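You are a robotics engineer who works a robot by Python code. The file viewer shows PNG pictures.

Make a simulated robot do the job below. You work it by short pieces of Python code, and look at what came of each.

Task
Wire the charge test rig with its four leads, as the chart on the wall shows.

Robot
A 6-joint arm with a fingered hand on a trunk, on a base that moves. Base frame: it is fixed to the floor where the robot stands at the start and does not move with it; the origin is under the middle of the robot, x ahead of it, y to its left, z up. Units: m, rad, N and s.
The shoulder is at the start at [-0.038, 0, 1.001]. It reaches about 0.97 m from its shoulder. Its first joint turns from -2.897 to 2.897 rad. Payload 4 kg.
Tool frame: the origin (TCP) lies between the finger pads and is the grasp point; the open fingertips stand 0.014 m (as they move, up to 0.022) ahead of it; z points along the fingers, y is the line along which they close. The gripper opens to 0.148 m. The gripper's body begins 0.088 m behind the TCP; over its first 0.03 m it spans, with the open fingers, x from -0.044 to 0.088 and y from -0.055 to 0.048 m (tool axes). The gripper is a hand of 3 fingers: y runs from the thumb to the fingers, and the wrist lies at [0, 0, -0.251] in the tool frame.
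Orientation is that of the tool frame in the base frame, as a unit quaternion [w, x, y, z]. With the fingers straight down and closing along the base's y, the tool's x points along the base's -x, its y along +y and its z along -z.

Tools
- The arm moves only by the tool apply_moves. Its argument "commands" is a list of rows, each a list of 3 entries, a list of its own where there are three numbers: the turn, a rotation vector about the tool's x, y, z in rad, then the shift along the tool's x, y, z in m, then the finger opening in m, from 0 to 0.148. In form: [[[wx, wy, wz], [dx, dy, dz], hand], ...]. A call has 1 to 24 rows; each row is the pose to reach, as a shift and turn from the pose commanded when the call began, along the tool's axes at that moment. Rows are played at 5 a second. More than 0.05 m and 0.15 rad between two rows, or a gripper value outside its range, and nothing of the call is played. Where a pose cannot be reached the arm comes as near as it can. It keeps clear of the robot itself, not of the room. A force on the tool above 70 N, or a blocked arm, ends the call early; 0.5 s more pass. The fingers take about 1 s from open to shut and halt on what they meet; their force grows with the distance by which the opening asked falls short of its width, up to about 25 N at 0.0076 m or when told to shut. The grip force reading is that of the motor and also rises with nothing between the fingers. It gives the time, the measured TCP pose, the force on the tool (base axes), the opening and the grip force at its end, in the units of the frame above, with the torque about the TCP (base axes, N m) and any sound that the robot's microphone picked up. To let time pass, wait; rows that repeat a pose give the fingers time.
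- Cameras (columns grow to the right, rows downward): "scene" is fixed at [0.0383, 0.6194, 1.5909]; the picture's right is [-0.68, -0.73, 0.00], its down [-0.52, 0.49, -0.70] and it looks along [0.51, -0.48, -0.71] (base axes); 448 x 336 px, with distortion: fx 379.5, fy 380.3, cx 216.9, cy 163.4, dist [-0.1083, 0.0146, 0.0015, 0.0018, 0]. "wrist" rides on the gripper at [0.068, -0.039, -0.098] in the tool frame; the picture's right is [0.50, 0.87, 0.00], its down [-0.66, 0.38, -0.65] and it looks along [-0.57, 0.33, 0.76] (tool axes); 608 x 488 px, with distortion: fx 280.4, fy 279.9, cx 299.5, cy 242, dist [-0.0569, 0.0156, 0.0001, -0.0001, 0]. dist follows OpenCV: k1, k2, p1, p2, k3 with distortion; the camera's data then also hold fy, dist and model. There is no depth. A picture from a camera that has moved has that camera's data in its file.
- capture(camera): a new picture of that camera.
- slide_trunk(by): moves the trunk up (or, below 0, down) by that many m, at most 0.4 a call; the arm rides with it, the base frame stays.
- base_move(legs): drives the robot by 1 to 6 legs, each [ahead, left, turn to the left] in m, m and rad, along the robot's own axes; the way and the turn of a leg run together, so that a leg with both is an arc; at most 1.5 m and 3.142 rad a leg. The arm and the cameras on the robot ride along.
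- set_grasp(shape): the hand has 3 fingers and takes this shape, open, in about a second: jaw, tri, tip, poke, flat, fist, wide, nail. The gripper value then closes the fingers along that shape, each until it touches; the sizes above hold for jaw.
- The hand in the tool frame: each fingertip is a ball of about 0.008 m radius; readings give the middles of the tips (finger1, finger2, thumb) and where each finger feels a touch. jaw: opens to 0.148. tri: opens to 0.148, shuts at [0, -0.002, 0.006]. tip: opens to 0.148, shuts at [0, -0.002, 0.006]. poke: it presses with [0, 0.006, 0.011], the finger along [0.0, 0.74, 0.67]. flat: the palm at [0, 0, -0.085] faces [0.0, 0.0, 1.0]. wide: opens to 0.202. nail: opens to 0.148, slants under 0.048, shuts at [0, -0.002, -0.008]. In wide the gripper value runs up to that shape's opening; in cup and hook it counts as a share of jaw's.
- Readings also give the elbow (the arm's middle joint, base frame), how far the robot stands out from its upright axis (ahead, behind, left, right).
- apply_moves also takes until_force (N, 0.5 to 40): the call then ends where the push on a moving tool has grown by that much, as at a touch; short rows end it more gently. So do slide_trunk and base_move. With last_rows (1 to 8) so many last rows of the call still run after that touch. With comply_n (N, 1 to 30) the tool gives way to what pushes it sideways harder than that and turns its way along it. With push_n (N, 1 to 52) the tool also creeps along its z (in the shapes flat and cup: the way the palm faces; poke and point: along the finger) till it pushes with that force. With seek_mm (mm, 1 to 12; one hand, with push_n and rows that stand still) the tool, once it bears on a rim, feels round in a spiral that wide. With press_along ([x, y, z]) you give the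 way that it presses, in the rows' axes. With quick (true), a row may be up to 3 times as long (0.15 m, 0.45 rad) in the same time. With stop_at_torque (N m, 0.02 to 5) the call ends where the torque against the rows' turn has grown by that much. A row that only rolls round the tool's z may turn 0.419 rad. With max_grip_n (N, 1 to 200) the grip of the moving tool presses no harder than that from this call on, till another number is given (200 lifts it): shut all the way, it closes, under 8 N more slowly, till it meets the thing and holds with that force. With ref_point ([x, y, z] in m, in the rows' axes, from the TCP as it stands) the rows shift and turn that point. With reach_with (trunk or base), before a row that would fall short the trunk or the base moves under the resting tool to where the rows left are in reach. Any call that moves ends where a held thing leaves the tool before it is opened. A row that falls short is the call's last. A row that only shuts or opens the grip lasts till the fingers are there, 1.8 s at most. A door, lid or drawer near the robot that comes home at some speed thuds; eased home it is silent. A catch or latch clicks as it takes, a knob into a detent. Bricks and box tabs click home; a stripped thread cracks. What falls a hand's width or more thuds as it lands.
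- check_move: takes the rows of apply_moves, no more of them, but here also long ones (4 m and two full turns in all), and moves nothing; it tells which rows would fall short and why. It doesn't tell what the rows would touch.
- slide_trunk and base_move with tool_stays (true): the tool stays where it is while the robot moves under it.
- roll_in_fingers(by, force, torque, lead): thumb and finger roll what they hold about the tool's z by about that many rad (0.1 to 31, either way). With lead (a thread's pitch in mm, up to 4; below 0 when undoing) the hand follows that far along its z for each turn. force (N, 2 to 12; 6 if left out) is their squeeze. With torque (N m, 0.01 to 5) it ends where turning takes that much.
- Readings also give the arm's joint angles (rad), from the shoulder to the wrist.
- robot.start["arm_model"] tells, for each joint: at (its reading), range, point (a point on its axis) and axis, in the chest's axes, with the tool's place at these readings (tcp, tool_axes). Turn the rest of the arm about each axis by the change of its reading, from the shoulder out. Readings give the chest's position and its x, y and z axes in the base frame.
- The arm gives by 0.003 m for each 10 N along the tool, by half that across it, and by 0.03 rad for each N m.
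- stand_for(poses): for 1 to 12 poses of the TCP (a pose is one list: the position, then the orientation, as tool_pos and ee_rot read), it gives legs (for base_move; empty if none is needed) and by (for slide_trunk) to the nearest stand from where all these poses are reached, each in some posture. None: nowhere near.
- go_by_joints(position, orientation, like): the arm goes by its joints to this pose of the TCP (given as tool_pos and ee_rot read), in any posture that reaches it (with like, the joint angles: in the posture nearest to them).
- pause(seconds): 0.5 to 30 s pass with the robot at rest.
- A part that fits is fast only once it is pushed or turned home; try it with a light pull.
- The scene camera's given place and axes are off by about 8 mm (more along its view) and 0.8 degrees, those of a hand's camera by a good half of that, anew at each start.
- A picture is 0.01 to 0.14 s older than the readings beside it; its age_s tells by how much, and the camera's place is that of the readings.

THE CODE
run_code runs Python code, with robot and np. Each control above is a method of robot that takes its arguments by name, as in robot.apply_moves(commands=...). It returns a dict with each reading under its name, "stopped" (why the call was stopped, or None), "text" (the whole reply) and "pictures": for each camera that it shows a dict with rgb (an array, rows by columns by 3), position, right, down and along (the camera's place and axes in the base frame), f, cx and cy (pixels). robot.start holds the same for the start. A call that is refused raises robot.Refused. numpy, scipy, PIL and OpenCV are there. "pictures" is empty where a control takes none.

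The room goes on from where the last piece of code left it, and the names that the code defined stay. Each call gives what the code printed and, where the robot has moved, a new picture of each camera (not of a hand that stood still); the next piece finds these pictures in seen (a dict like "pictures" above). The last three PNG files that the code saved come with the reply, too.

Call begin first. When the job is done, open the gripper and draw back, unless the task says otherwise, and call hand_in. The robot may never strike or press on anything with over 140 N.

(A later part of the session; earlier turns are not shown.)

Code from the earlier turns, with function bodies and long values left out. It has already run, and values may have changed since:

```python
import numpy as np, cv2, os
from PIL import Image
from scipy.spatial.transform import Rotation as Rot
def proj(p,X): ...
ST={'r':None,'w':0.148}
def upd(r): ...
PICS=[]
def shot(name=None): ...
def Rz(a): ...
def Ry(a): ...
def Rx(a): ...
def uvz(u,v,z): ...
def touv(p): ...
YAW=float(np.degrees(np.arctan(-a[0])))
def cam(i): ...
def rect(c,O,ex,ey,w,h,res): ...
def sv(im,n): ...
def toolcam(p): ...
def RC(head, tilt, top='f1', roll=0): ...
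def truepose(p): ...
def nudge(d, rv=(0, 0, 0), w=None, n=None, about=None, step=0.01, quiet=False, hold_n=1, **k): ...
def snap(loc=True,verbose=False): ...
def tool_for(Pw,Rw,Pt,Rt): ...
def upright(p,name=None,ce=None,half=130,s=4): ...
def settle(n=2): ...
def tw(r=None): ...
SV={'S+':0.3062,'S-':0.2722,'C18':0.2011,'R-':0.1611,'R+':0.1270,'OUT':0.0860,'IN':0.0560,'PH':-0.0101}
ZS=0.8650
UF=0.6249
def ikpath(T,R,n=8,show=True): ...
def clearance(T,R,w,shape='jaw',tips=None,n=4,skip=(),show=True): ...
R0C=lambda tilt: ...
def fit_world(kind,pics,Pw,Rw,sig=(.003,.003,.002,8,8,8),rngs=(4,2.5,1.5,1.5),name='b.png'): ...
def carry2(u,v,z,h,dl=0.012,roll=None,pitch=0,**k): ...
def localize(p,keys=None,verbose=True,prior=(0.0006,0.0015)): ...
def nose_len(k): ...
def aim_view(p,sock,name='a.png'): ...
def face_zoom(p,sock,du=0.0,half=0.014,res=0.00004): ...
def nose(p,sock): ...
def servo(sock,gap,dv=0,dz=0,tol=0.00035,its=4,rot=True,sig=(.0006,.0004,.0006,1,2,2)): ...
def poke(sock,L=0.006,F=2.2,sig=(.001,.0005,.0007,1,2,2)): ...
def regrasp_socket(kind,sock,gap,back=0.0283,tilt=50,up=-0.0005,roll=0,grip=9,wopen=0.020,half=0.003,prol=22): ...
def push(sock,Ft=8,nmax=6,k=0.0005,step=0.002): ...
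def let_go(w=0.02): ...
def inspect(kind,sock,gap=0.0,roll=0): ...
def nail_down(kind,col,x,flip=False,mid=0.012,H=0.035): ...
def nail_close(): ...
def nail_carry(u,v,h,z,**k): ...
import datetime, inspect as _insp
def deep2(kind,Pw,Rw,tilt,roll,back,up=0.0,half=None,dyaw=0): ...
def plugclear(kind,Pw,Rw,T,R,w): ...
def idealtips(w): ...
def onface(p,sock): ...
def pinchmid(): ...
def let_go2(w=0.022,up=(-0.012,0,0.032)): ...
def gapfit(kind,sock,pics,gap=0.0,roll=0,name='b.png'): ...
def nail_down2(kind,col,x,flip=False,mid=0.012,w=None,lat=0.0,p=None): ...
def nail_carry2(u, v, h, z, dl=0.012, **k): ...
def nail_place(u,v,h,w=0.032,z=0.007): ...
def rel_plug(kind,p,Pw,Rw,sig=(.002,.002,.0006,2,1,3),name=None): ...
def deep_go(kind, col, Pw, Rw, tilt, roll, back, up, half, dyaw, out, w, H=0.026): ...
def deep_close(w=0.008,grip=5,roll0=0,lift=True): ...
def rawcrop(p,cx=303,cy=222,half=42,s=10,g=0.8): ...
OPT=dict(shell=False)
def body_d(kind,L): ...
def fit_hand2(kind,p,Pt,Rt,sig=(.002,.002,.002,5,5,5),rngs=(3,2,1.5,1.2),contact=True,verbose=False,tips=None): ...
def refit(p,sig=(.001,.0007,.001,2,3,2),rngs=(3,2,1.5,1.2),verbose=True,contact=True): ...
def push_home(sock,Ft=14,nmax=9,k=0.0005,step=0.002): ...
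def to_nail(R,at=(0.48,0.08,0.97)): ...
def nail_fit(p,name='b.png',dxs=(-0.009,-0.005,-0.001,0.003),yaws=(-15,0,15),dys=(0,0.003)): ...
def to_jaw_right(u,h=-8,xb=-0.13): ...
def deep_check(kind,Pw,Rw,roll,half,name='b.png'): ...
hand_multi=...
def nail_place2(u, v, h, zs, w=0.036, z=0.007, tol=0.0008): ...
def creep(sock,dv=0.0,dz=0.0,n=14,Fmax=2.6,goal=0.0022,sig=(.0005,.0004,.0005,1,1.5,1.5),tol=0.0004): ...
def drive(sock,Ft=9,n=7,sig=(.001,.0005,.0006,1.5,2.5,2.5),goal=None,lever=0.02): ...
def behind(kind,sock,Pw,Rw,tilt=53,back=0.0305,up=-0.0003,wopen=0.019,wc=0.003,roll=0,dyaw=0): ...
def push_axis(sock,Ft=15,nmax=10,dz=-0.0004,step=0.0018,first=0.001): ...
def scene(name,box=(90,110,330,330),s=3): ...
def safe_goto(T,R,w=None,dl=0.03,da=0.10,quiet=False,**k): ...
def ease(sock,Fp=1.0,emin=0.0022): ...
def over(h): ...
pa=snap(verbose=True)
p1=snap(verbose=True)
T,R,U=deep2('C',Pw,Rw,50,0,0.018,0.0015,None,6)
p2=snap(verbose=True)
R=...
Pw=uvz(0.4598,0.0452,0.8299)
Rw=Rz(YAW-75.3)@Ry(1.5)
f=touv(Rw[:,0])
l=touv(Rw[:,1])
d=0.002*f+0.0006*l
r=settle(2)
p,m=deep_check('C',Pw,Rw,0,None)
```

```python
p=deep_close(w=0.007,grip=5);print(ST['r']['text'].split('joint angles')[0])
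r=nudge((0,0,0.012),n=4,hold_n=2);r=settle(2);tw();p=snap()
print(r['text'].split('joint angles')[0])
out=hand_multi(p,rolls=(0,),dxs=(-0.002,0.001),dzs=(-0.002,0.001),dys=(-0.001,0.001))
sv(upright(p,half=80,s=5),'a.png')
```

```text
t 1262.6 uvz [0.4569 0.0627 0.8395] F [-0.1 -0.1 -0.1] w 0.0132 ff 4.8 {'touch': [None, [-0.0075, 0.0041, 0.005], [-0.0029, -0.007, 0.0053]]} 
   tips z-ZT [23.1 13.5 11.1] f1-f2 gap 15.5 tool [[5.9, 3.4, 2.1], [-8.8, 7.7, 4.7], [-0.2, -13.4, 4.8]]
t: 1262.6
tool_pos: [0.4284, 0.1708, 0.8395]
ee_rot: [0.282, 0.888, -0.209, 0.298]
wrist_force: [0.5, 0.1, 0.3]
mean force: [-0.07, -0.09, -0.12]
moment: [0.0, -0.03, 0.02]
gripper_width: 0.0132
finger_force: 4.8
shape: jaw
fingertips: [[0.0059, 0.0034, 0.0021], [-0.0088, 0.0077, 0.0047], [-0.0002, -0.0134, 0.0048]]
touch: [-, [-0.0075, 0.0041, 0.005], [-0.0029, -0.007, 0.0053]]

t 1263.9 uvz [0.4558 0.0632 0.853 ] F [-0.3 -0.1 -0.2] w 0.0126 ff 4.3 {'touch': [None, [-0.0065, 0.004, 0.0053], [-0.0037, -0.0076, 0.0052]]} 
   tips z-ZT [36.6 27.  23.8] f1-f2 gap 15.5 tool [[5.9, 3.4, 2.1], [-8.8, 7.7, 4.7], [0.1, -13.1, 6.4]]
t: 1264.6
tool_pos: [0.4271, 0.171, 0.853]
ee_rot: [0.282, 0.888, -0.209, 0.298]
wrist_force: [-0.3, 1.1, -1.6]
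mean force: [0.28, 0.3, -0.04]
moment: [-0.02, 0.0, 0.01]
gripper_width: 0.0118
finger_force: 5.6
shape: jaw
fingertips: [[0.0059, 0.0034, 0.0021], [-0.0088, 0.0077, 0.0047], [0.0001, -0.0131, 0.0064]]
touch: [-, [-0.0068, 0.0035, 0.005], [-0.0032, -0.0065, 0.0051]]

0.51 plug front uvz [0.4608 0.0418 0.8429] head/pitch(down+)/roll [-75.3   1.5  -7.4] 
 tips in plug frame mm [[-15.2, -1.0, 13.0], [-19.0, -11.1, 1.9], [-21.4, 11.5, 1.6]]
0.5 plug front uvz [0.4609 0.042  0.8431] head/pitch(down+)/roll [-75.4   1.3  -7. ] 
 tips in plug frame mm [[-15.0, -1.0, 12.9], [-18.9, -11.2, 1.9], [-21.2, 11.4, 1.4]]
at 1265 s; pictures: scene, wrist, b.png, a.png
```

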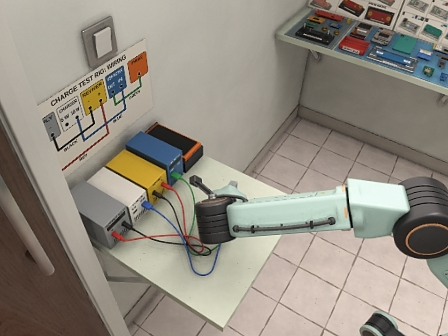

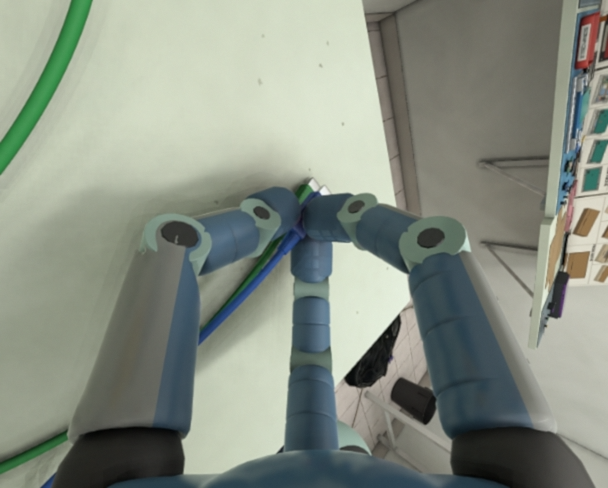

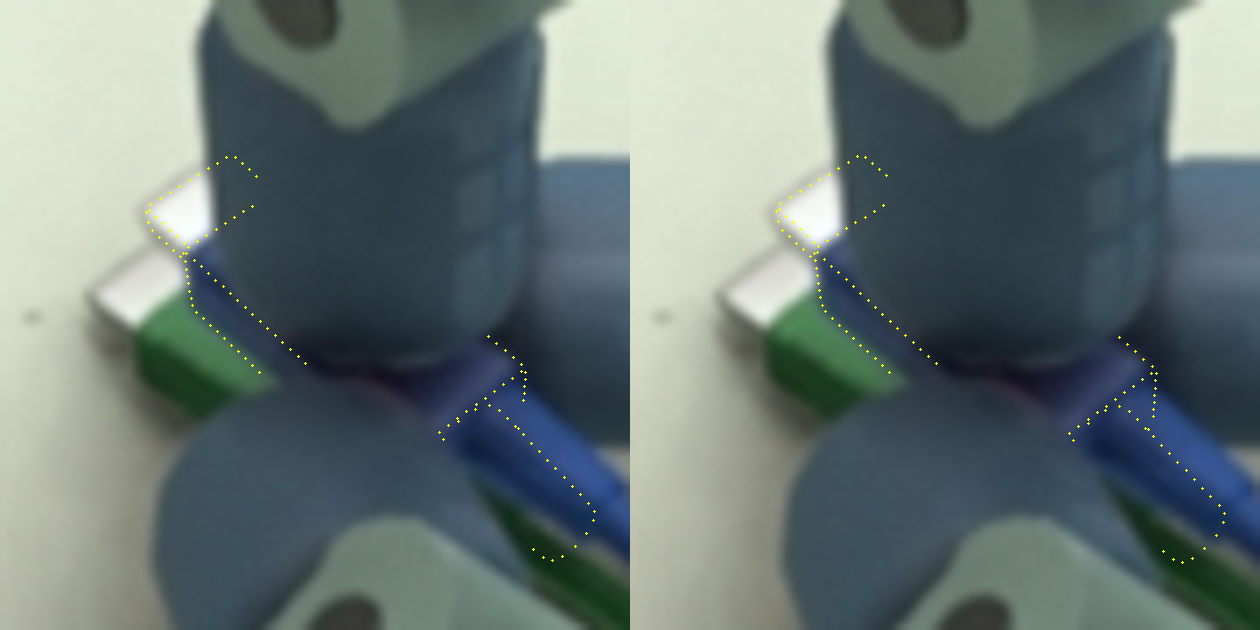

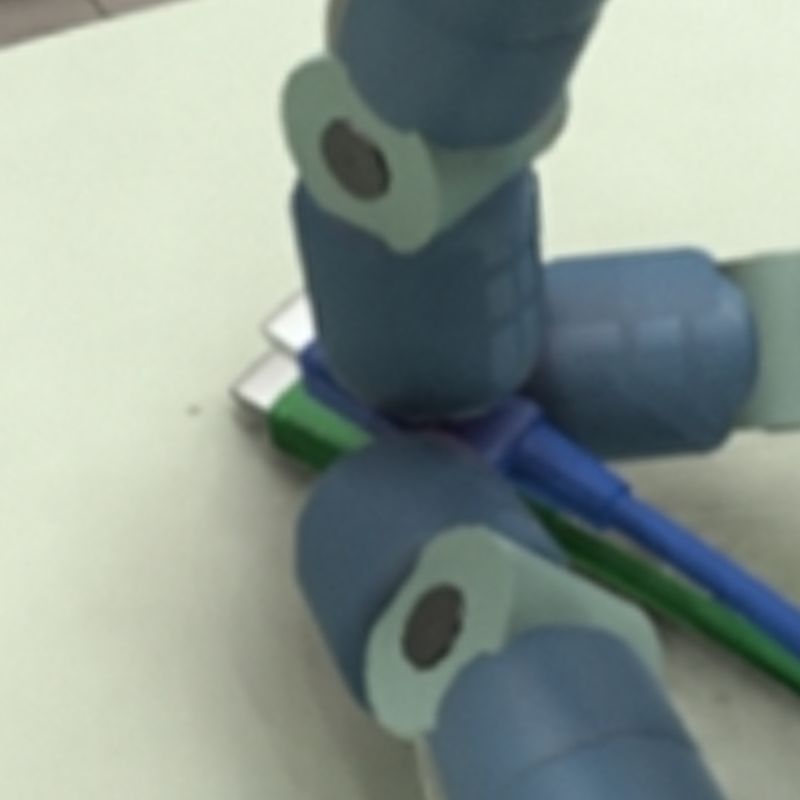

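```python
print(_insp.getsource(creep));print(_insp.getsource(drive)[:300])
ST['croll']=0
r=nudge((0,0,0.025),n=5,hold_n=1,quiet=True)
print(ST['r']['joint angles'],ST['r']['gripper_width'],ST['r']['finger_force'])
T,R=tool_for(uvz(0.50,0.05,0.872),Rz(YAW-35),ST['Pt'],ST['Rt']);print(np.round(ikpath(T,R,4,False),2))
```

```text
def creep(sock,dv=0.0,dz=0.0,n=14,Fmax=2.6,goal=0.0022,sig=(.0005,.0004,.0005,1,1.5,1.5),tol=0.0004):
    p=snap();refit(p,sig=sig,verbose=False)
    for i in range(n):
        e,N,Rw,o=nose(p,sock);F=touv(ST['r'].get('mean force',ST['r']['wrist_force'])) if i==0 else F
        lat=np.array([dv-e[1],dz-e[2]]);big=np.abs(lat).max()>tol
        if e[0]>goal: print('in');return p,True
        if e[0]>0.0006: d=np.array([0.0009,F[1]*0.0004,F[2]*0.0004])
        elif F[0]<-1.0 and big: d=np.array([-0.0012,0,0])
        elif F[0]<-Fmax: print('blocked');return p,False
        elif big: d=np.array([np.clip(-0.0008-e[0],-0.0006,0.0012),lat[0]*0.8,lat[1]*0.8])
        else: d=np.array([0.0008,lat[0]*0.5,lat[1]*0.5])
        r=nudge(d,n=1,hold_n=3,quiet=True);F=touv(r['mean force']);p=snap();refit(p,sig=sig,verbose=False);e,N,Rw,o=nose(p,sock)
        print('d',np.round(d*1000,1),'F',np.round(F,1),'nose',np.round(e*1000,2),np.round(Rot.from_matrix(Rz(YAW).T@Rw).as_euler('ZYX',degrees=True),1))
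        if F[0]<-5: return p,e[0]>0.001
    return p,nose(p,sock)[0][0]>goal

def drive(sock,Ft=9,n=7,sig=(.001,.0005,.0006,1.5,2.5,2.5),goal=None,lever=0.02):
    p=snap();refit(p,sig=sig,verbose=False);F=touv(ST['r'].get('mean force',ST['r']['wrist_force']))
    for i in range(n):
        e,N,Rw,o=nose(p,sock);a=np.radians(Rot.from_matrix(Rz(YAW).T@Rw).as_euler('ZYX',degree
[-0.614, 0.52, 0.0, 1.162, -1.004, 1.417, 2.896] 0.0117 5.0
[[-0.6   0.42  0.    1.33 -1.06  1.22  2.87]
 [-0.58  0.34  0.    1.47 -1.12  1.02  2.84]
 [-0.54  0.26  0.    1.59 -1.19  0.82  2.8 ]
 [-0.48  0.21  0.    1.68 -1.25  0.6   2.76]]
at 1266 s; pictures: scene, wrist
```

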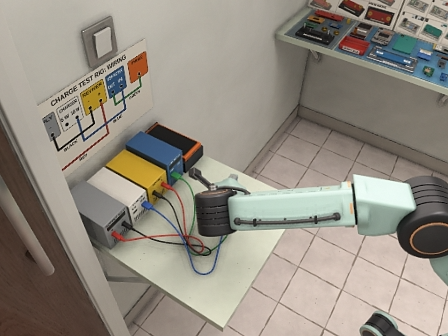

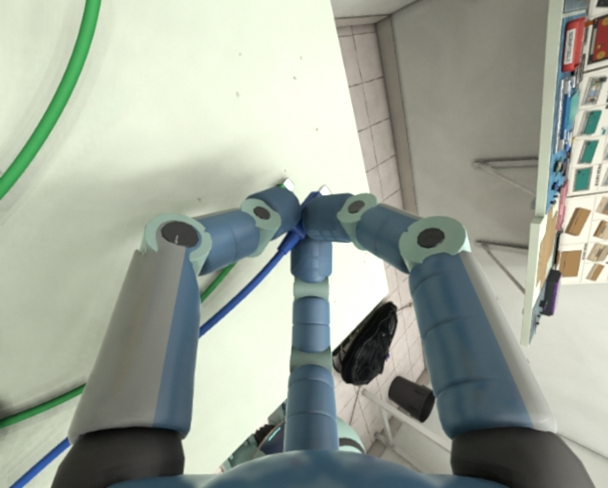

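```python
carry2(0.51,0.05,0.872,-40,quiet=True);r=settle(2);print(r['joint angles'],r['gripper_width'],r['finger_force'],np.round(touv(r['mean force']),1))
p=snap();im=refit(p);sv(np.ascontiguousarray(im),'b.png')
T,R=tool_for(uvz(0.57,0.056,0.868),Rz(YAW-10),ST['Pt'],ST['Rt']);print(np.round(ikpath(T,R,4,False),2))
T,R=tool_for(uvz(0.61,0.056,0.865),Rz(YAW),ST['Pt'],ST['Rt']);print(np.round(ikpath(T,R,4,False),2))
```

```text
[-0.501, 0.265, 0.0, 1.592, -1.22, 0.707, 2.772] 0.0128 5.2 [-0.3  0.1 -0.3]
fit2 n 69 score 0.47 x [-0.  -0.3 -0.2] [-1.1 -1.8 -0.1] sd [0.36 0.26 0.54] [1.4 1.5 0.7] tip d [10.   5.5  5. ]
plug front uvz [0.5118 0.0473 0.873 ] head/pitch(down+)/roll [-40.2  -1.8  -1.4] 
 tips in plug frame mm [[-14.8, -0.9, 13.2], [-19.3, -10.8, 1.3], [-21.6, 10.3, 3.5]]
[[-0.45  0.26  0.    1.59 -1.17  0.56  2.63]
 [-0.39  0.26  0.    1.58 -1.05  0.41  2.41]
 [-0.33  0.28  0.    1.55 -0.74  0.29  2.01]
 [-0.28  0.3   0.    1.49 -0.16  0.25  1.35]]
[[-0.43  0.27  0.    1.57 -1.13  0.51  2.55]
 [-0.35  0.3   0.    1.52 -0.85  0.34  2.15]
 [-0.27  0.35  0.    1.43 -0.17  0.27  1.34]
 [-0.21  0.43  0.    1.28  0.42  0.38  0.64]]
at 1269 s; pictures: scene, wrist, b.png
```

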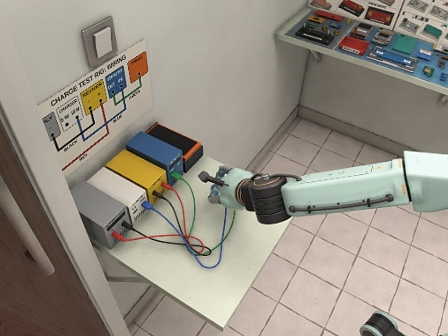

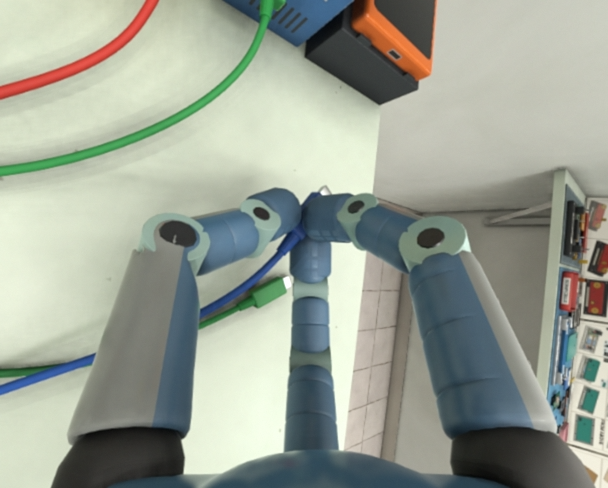

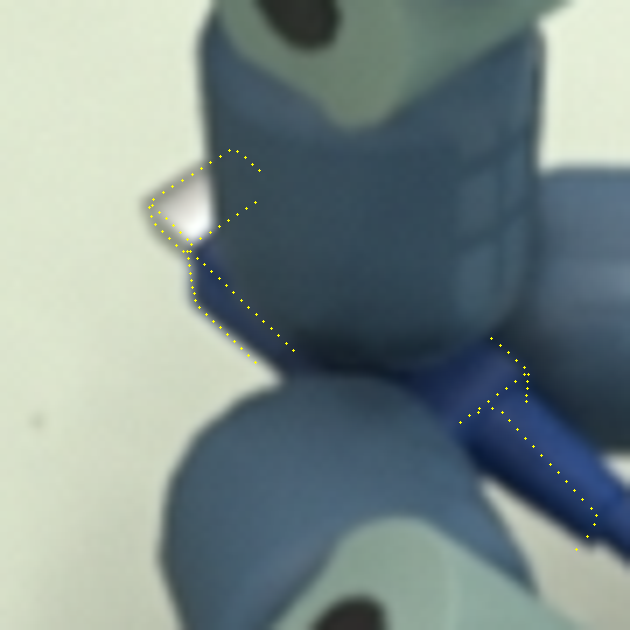

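```python
carry2(0.555,0.052,0.870,-15,quiet=True);r=settle(1);print(r['joint angles'],r['gripper_width'],r['finger_force'],np.round(touv(r['mean force']),1))
carry2(0.590,0.055,0.867,0,quiet=True);r=settle(2);print(r['joint angles'],r['gripper_width'],r['finger_force'],np.round(touv(r['mean force']),1))
p=snap(verbose=True);OPT['shell']=True
out=hand_multi(p,rolls=(-6,0,6),dxs=(0,),dzs=(-0.001,0.001),dys=(0,),top=3)
sv(upright(p,half=110,s=4),'a.png')
```

```text
[-0.307, 0.267, 0.0, 1.562, -0.572, 0.25, 1.82] 0.0125 5.3 [ 0.4  0.2 -0.2]
[-0.202, 0.367, 0.0, 1.379, 0.464, 0.354, 0.597] 0.0123 5.0 [-0.   0.3 -0.4]
loc face 18 specks 1 median px 0.21 dx [ 0.3  0.3 -0.9 -0.4 -0.3 -1. ]
0.48 plug front uvz [0.5889 0.0559 0.871 ] head/pitch(down+)/roll [ 4.1  1.4 -4.5] 
 tips in plug frame mm [[-13.2, -2.4, 9.5], [-17.5, -10.9, -3.3], [-19.6, 11.5, 0.3]]
0.48 plug front uvz [0.5888 0.0559 0.871 ] head/pitch(down+)/roll [ 4.   1.4 -4.9] 
 tips in plug frame mm [[-13.2, -2.5, 9.5], [-17.5, -10.8, -3.4], [-19.6, 11.5, 0.4]]
0.47 plug front uvz [0.5889 0.0558 0.871 ] head/pitch(down+)/roll [ 4.   1.4 -2.9] 
 tips in plug frame mm [[-13.2, -2.1, 9.6], [-17.5, -10.9, -3.0], [-19.6, 11.6, 0.1]]
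at 1276 s; pictures: scene, wrist, b.png, a.png
```

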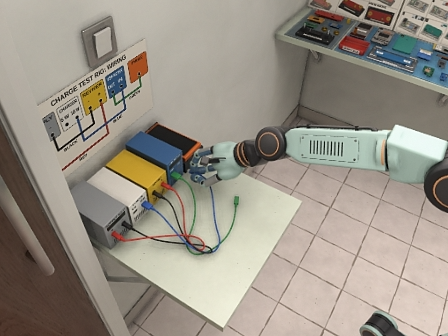

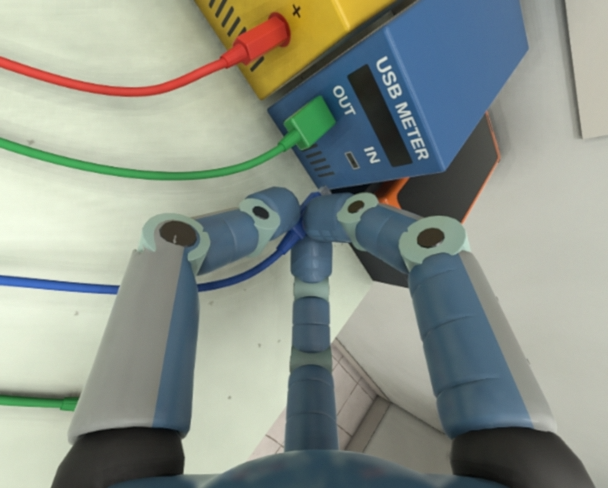

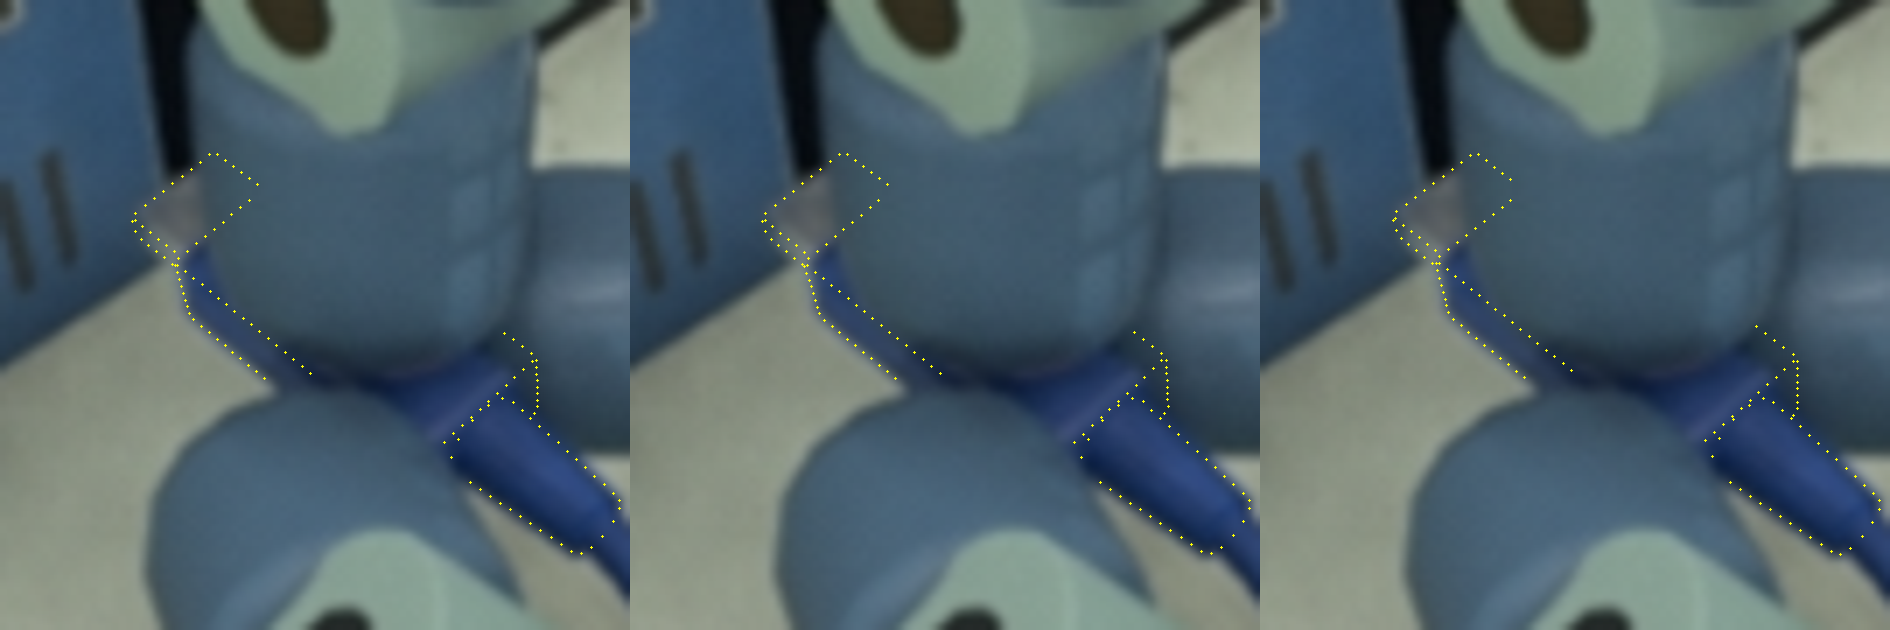

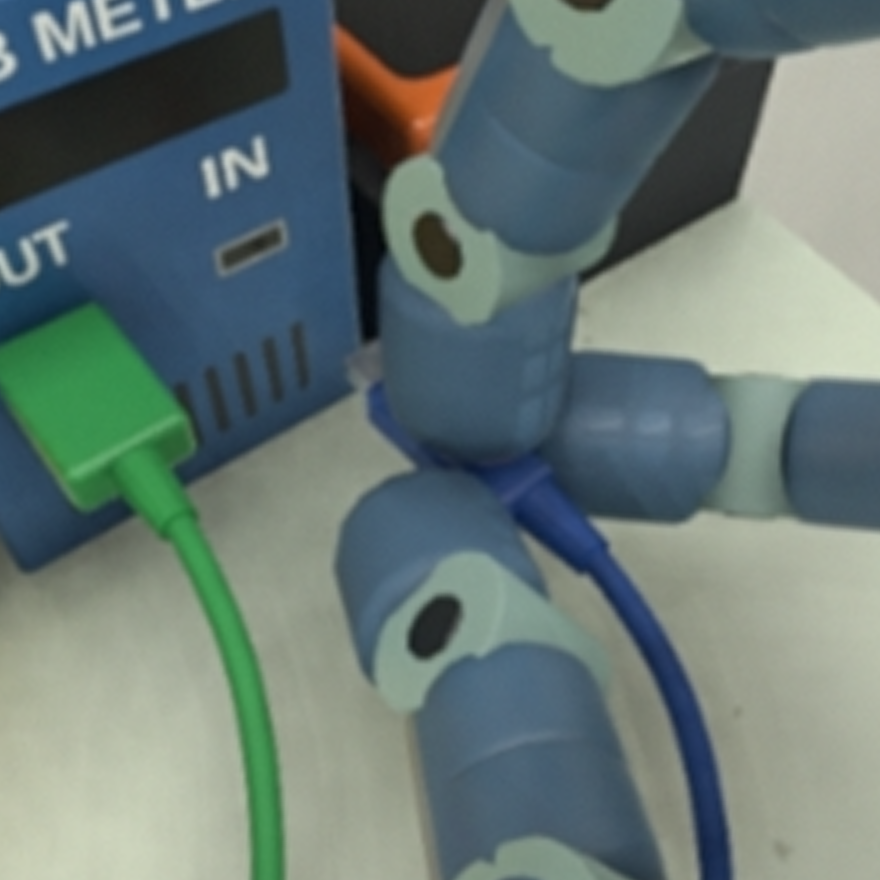

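```python
TT=[]
for i in range(5):
    r=upd(robot.pause(seconds=0.5));print(r['fingertips'],r.get('touch'),r['gripper_width'],r['finger_force'])
    TT.append([t if t is not None else [np.nan]*3 for t in r.get('touch')])
m=np.nanmean(np.array(TT,float),0);print(np.round(m*1000,1));print('in plug frame',np.round((m-ST['Pt'])@ST['Rt']*1000,1))
p=snap(verbose=True)
ce=proj(toolcam(p),ST['Pt']-ST['Rt'][:,0]*0.014);x0,y0=int(ce[0])-45,int(ce[1])-45
raw=np.rot90(np.array(Image.fromarray(p['rgb']).crop((x0,y0,x0+90,y0+90)).resize((990,990),Image.BICUBIC)))
sv(np.clip(255*(raw/160.)**0.8,0,255).astype(np.uint8),'a.png')
```

```text
[[0.0059, 0.0034, 0.0021], [-0.0092, 0.0074, 0.0055], [0.0003, -0.0133, 0.0051]] [None, [-0.0067, 0.0042, 0.0048], [-0.0027, -0.0066, 0.0048]] 0.0124 4.9
[[0.0059, 0.0034, 0.0021], [-0.0092, 0.0074, 0.0055], [0.0003, -0.0121, 0.005]] [None, [-0.0078, 0.0042, 0.0046], [-0.0034, -0.007, 0.0043]] 0.0119 4.7
[[0.0059, 0.0034, 0.0021], [-0.0092, 0.0074, 0.0055], [0.0003, -0.0121, 0.005]] [None, [-0.0086, 0.0047, 0.0051], [-0.0029, -0.0067, 0.0049]] 0.0119 5.1
[[0.0059, 0.0034, 0.0021], [-0.0092, 0.0074, 0.0055], [0.0003, -0.0121, 0.005]] [None, [-0.0085, 0.0037, 0.0055], [-0.0032, -0.0077, 0.0057]] 0.0119 5.4
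[[0.0059, 0.0034, 0.0021], [-0.0092, 0.0074, 0.0055], [0.0003, -0.0121, 0.005]] [None, [-0.008, 0.0044, 0.0043], [-0.0033, -0.0066, 0.0051]] 0.0119 4.7
[[ nan  nan  nan]
 [-7.9  4.2  4.9]
 [-3.1 -6.9  5. ]]
in plug frame [[  nan   nan   nan]
 [-18.4  -7.6  -2.5]
 [-19.4   4.4  -1. ]]
loc face 18 specks 1 median px 0.19 dx [ 0.3  0.2 -0.9 -0.1 -0.2  0.3]
at 1279 s; pictures: scene, wrist, a.png
```

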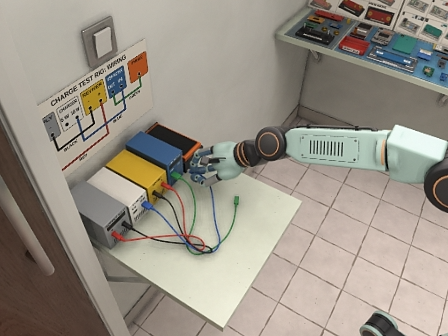

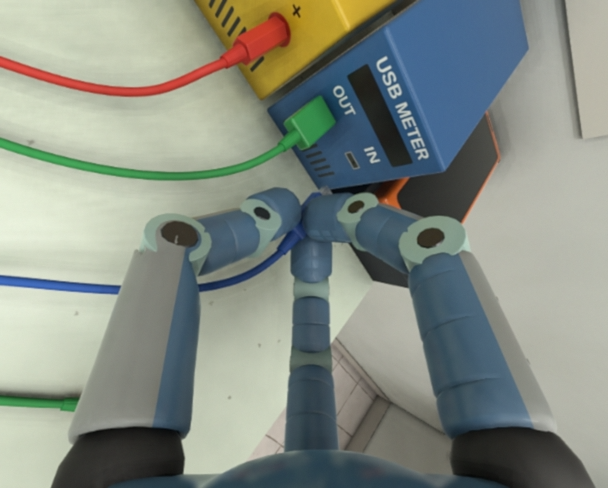

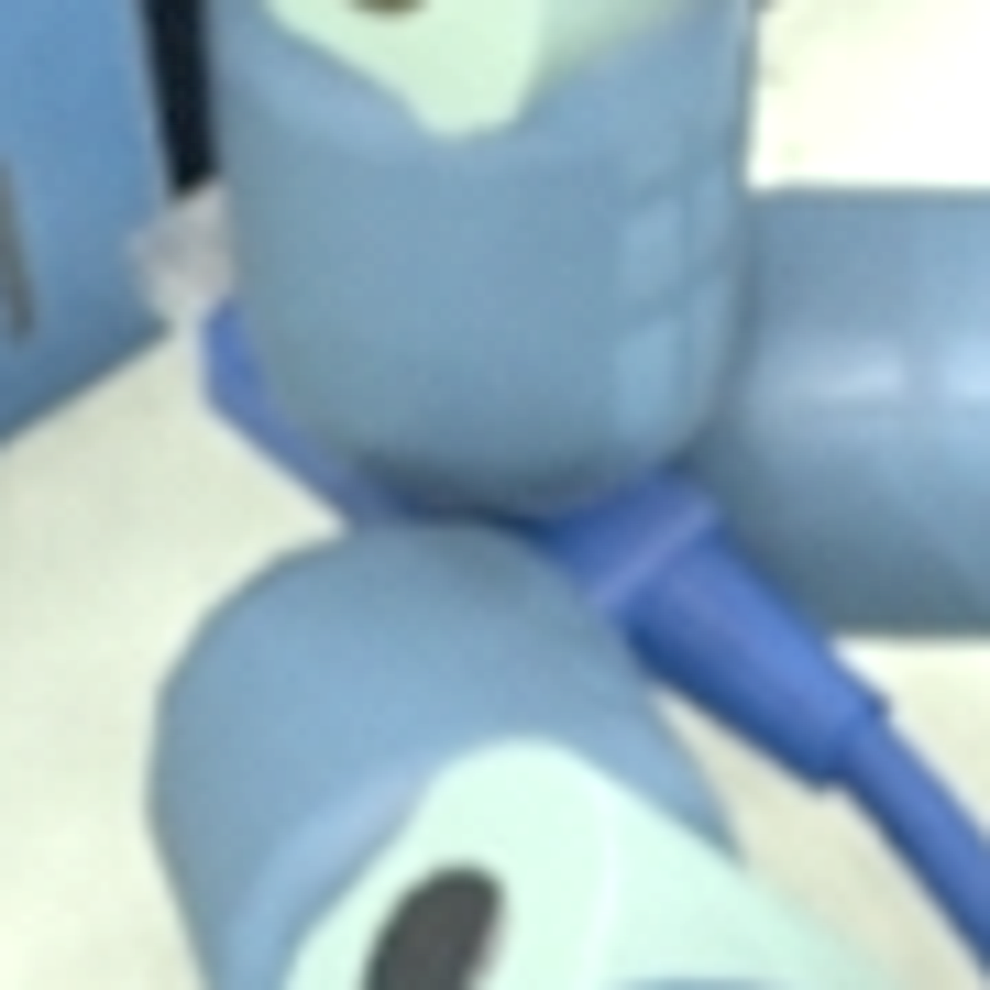

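```python
if '_fh2' not in globals(): _fh2=fit_hand2
def fit_hand2(kind,p,Pt,Rt,sig=(.002,.002,.002,5,5,5),rngs=(3,2,1.5,1.2),contact=True,verbose=False,tips=None):
    if tips is None and OPT.get('C') is not None and ST['g'].get('top')=='f1':
        C=OPT['C'];zz=((C-Pt)@Rt)[2];C=C-Rt[:,2]*zz*0.7
        tips=np.array([C+Rt[:,2]*0.02,C-Rt[:,1]*0.0133,C+Rt[:,1]*0.0133])
    return _fh2(kind,p,Pt,Rt,sig,rngs,contact,verbose,tips)
OPT['C']=(m[1]+m[2])/2+np.array([0.5,-0.866,0])*0.0002
out=hand_multi(p,rolls=(-6,0,6),dxs=(0.001,),dzs=(-0.003,-0.001),dys=(-0.0015,),top=3)
print('touch in plug frame',np.round((m-ST['Pt'])@ST['Rt']*1000,1))
```

```text
0.44 plug front uvz [0.5898 0.0551 0.8701] head/pitch(down+)/roll [ 5.6 -1.5 -4. ] 
 tips in plug frame mm [[-13.6, -1.3, 11.3], [-18.8, -9.7, -1.3], [-19.9, 11.6, 2.6]]
0.44 plug front uvz [0.5897 0.0553 0.8703] head/pitch(down+)/roll [ 5.5 -1.1 -7.6] 
 tips in plug frame mm [[-13.6, -2.1, 10.8], [-18.7, -9.8, -2.2], [-19.8, 11.3, 2.9]]
0.44 plug front uvz [0.5899 0.0551 0.87  ] head/pitch(down+)/roll [ 5.6 -1.6 -4.3] 
 tips in plug frame mm [[-13.7, -1.3, 11.4], [-18.9, -9.7, -1.2], [-19.9, 11.6, 2.7]]
touch in plug frame [[  nan   nan   nan]
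 [-19.6  -6.4  -0.5]
 [-20.2   5.6   1. ]]
at 1279 s; pictures: b.png
```

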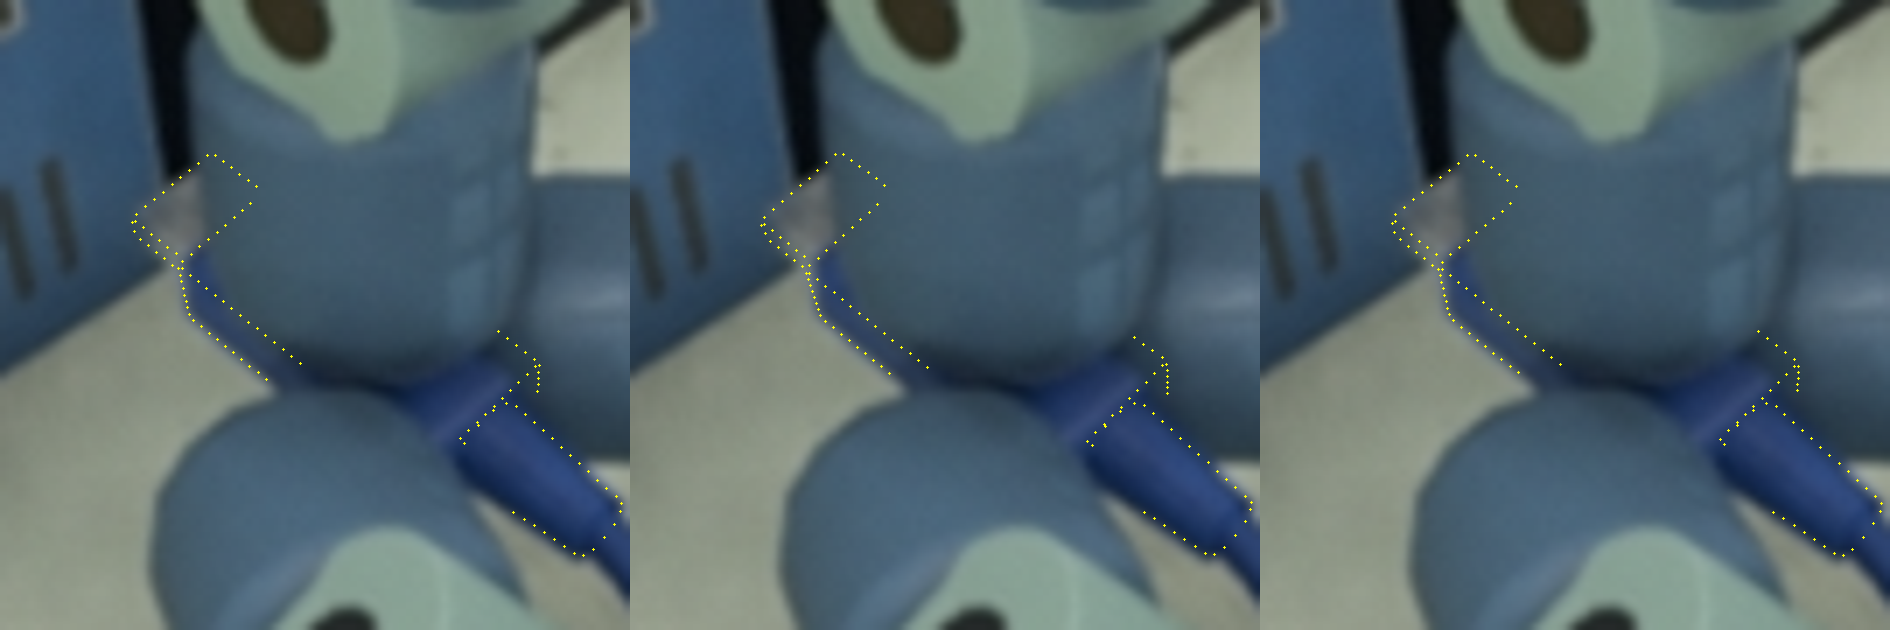

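```python
o,R=truepose(p);print('hand left axis',np.round(touv(R@np.array([0.5,-0.866,0])),3),'touch line',np.round(touv(R@(m[2]-m[1]))/0.012,3),'plug y',np.round(touv(R@ST['Rt'][:,1]),3))
print(np.round(Rot.from_matrix(Rz(YAW).T@R@R0C(50).T).as_euler('ZYX',degrees=True),1))
ST['Rt']=ST['Rt']@Rx(3)
carry2(UF-0.0066-0.012,SV['IN'],ZS,0,dl=0.005,quiet=True);r=settle(2);print(r['joint angles'],np.round(touv(r['mean force']),1),r.get('touch'))
p=snap(verbose=True);refit(p,sig=(.001,.0007,.001,1,2,2));aim_view(p,'IN')
```

```text
hand left axis [-0.082  0.986  0.143] touch line [-0.154  1.     0.052] plug y [-0.095  0.993 -0.069]
[4.9 1.3 8.2]
[-0.234, 0.421, 0.0, 1.293, 0.19, 0.363, 0.948] [-0.2  0.5  0.2] [None, [-0.0083, 0.0038, 0.005], [-0.0031, -0.0072, 0.0043]]
loc face 20 specks 1 median px 0.22 dx [ 0.9  0.8 -0.4 -1.4 -0.  -0.7]
fit2 n 106 score 0.41 x [0.1 0.  0. ] [-0.3  0.2  0.1] sd [0.27 0.25 0.53] [0.9 1.1 0.6] tip d [16.8  8.2  7.8]
plug front uvz [0.6085 0.0555 0.8645] head/pitch(down+)/roll [ 0.4 -0.2 -0.4] 
 tips in plug frame mm [[-13.8, -0.7, 11.3], [-19.0, -9.8, -0.8], [-20.0, 11.7, 2.0]]
nose gap/dv/dz mm [-9.81 -0.45 -0.5 ]
at 1281 s; pictures: scene, wrist, a.png
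```

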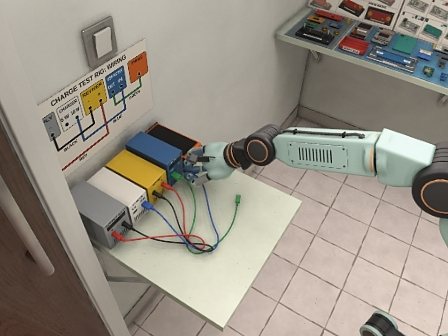

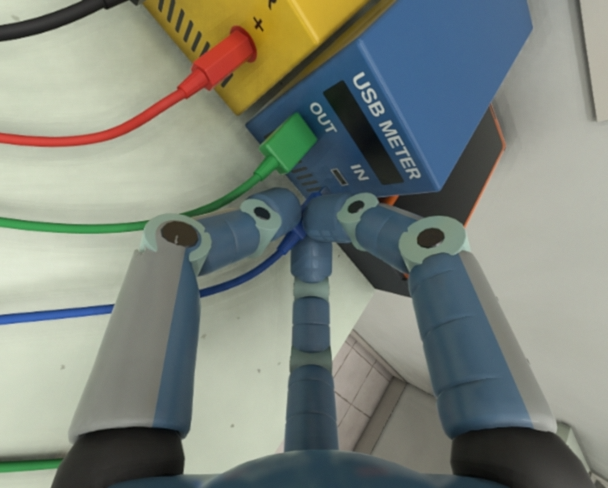

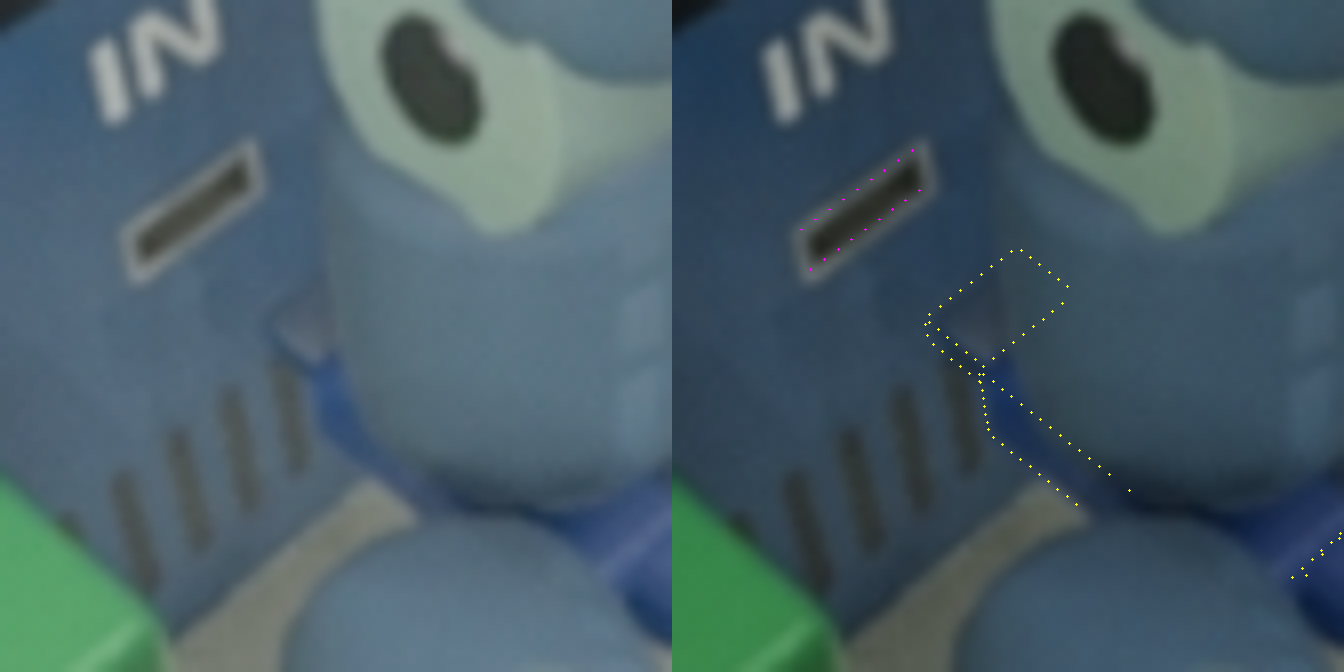

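```python
o,R=truepose(p);clearance(o+uvz(0.014,0,0),R,0.012,n=4)
OPT['shell']=False
p,ok=creep('IN',0.0,0.0,n=14,tol=0.0005,sig=(.0004,.0003,.0004,.5,.7,.7));print(ok);aim_view(p,'IN')
```

```text
clear [('meter', 'f1dist', 0.3), ('plugOUT', 'thdist', 0.3), ('meter', 'f1nail', 0.7), ('tailOUT', 'thdist', 1.8)]
d [0.8 0.2 0.2] F [0.1 0.4 0.2] nose [-9.07 -0.27 -0.77] [-0.7 -0.5 -0.5]
d [1.2 0.2 0.6] F [-0.2 -0.3 -0.2] nose [-8.31 -0.14  0.23] [-1.5 -0.8 -0.6]
d [ 0.8  0.1 -0.1] F [-0.   0.2 -0.1] nose [-7.28  0.48  0.23] [-1.2 -0.6 -0.5]
d [ 0.8 -0.2 -0.1] F [-0.   0.1  0. ] nose [-5.79  0.34  0.36] [-1.  -0.6 -0.5]
d [ 0.8 -0.2 -0.2] F [-0.3 -0.1 -0.2] nose [-5.78  0.34 -0.65] [-1.1 -0.8 -0.5]
d [ 1.2 -0.3  0.5] F [-0.2 -0.1 -0.2] nose [-4.91 -0.52 -0.68] [ 0.2 -0.  -0.5]
d [1.2 0.4 0.5] F [0.  0.2 0.2] nose [-2.23  0.18  0.43] [ 0.2 -0.1 -0.6]
d [ 0.8 -0.1 -0.2] F [-0.2  0.6 -0.2] nose [-1.85 -0.34  0.29] [ 0.4  0.  -0.5]
d [ 0.8  0.2 -0.1] F [-1.  -0.3 -0.1] nose [-1.53 -0.16  0.4 ] [-0.2 -0.2 -0.6]
d [ 0.8  0.1 -0.2] F [-2.   0.4 -0.2] nose [-0.4  -0.44 -0.07] [-0.4 -0.4 -0.6]
d [0.8 0.2 0. ] F [-2.7  0.4 -0. ] nose [-0.05 -0.48  0.18] [ 0.  -0.3 -0.6]
blocked
False
nose gap/dv/dz mm [-0.05 -0.48  0.18]
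at 1291 s; pictures: scene, wrist, a.png
```

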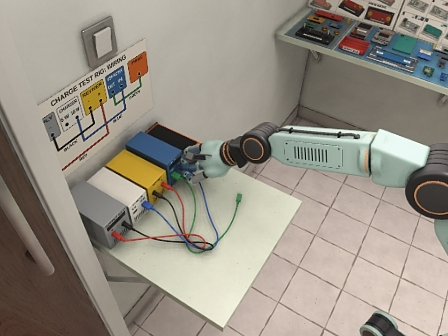

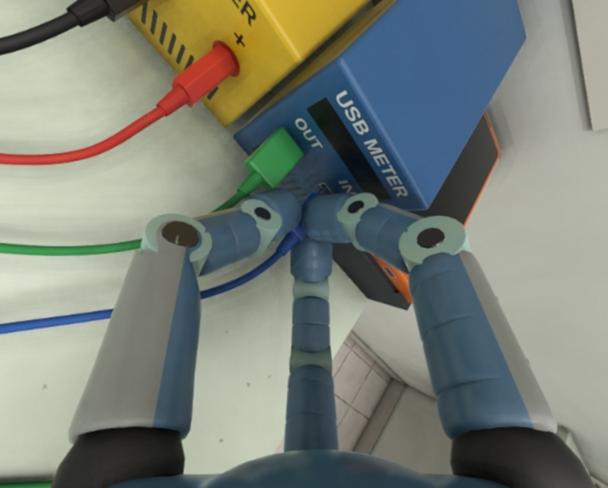

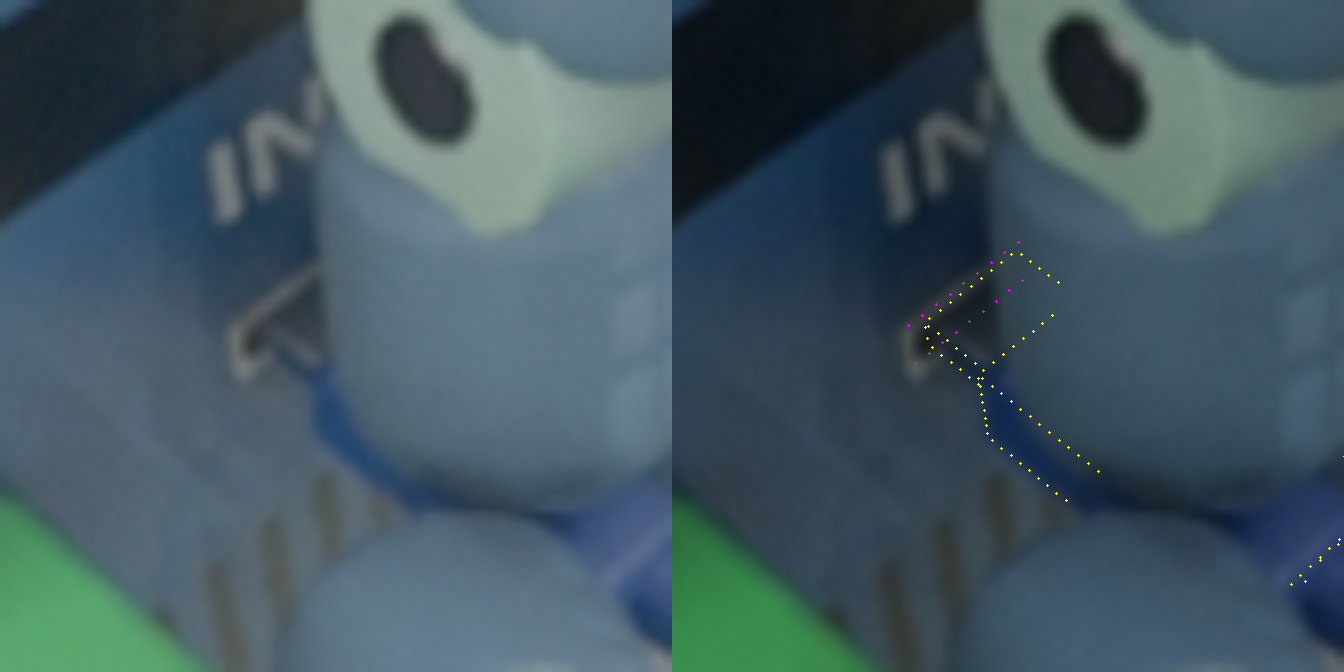

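```python
def zoom(p,sock,half=22,s=22,gain=None):
    c=cam(p);ce=proj(c,uvz(UF-0.002,SV[sock],ZS));x0,y0=int(ce[0])-half,int(ce[1])-half
    a=np.array(Image.fromarray(p['rgb']).crop((x0,y0,x0+2*half,y0+2*half)).resize((2*half*s,2*half*s),Image.BICUBIC)).astype(float)
    lo,hi=np.percentile(a,0.5),np.percentile(a,99.5);return np.ascontiguousarray(np.rot90(np.clip(255*((a-lo)/(hi-lo)).clip(0,1)**0.8,0,255).astype(np.uint8)))
def avgshot(n=4):
    ps=[shot() for i in range(n)];q=dict(ps[-1]);q['rgb']=np.round(np.mean([x['rgb'] for x in ps],0)).astype(np.uint8);localize(q,verbose=False);return q
def face(p,sock,hv=0.011,hz=0.008,res=0.000025):
    im=rect(cam(p),uvz(UF,SV[sock]+hv,ZS+hz),uvz(0,-1,0),uvz(0,0,-1),2*hv,2*hz,res).astype(float)
    lo,hi=np.percentile(im,0.5),np.percentile(im,99.7);im=np.ascontiguousarray(np.clip(255*((im-lo)/(hi-lo)).clip(0,1)**0.8,0,255).astype(np.uint8))
    for k in range(-int(hv*1000),int(hv*1000)+1):
        x=int((hv-k*0.001)/res);cv2.line(im,(x,0),(x,12 if k%5 else 24),(255,255,0),1)
    for k in range(-int(hz*1000),int(hz*1000)+1):
        y=int((hz-k*0.001)/res);cv2.line(im,(0,y),(12 if k%5 else 24,y),(255,255,0),1)
    for a in(-1,1):
        for b in (-1,1): cv2.circle(im,(int((hv+a*0.0039)/res),int((hz+b*0.0011)/res)),3,(255,0,255),-1)
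    return im
q=avgshot();sv(np.hstack([face(q,'IN'),face(PICS[-17],'IN')]),'a.png');sv(zoom(q,'IN'),'b.png');print(touv(PICS[-17]['tp']))
```

```text
[0.5865 0.0549 0.8726]
at 1291 s; pictures: a.png, b.png
```

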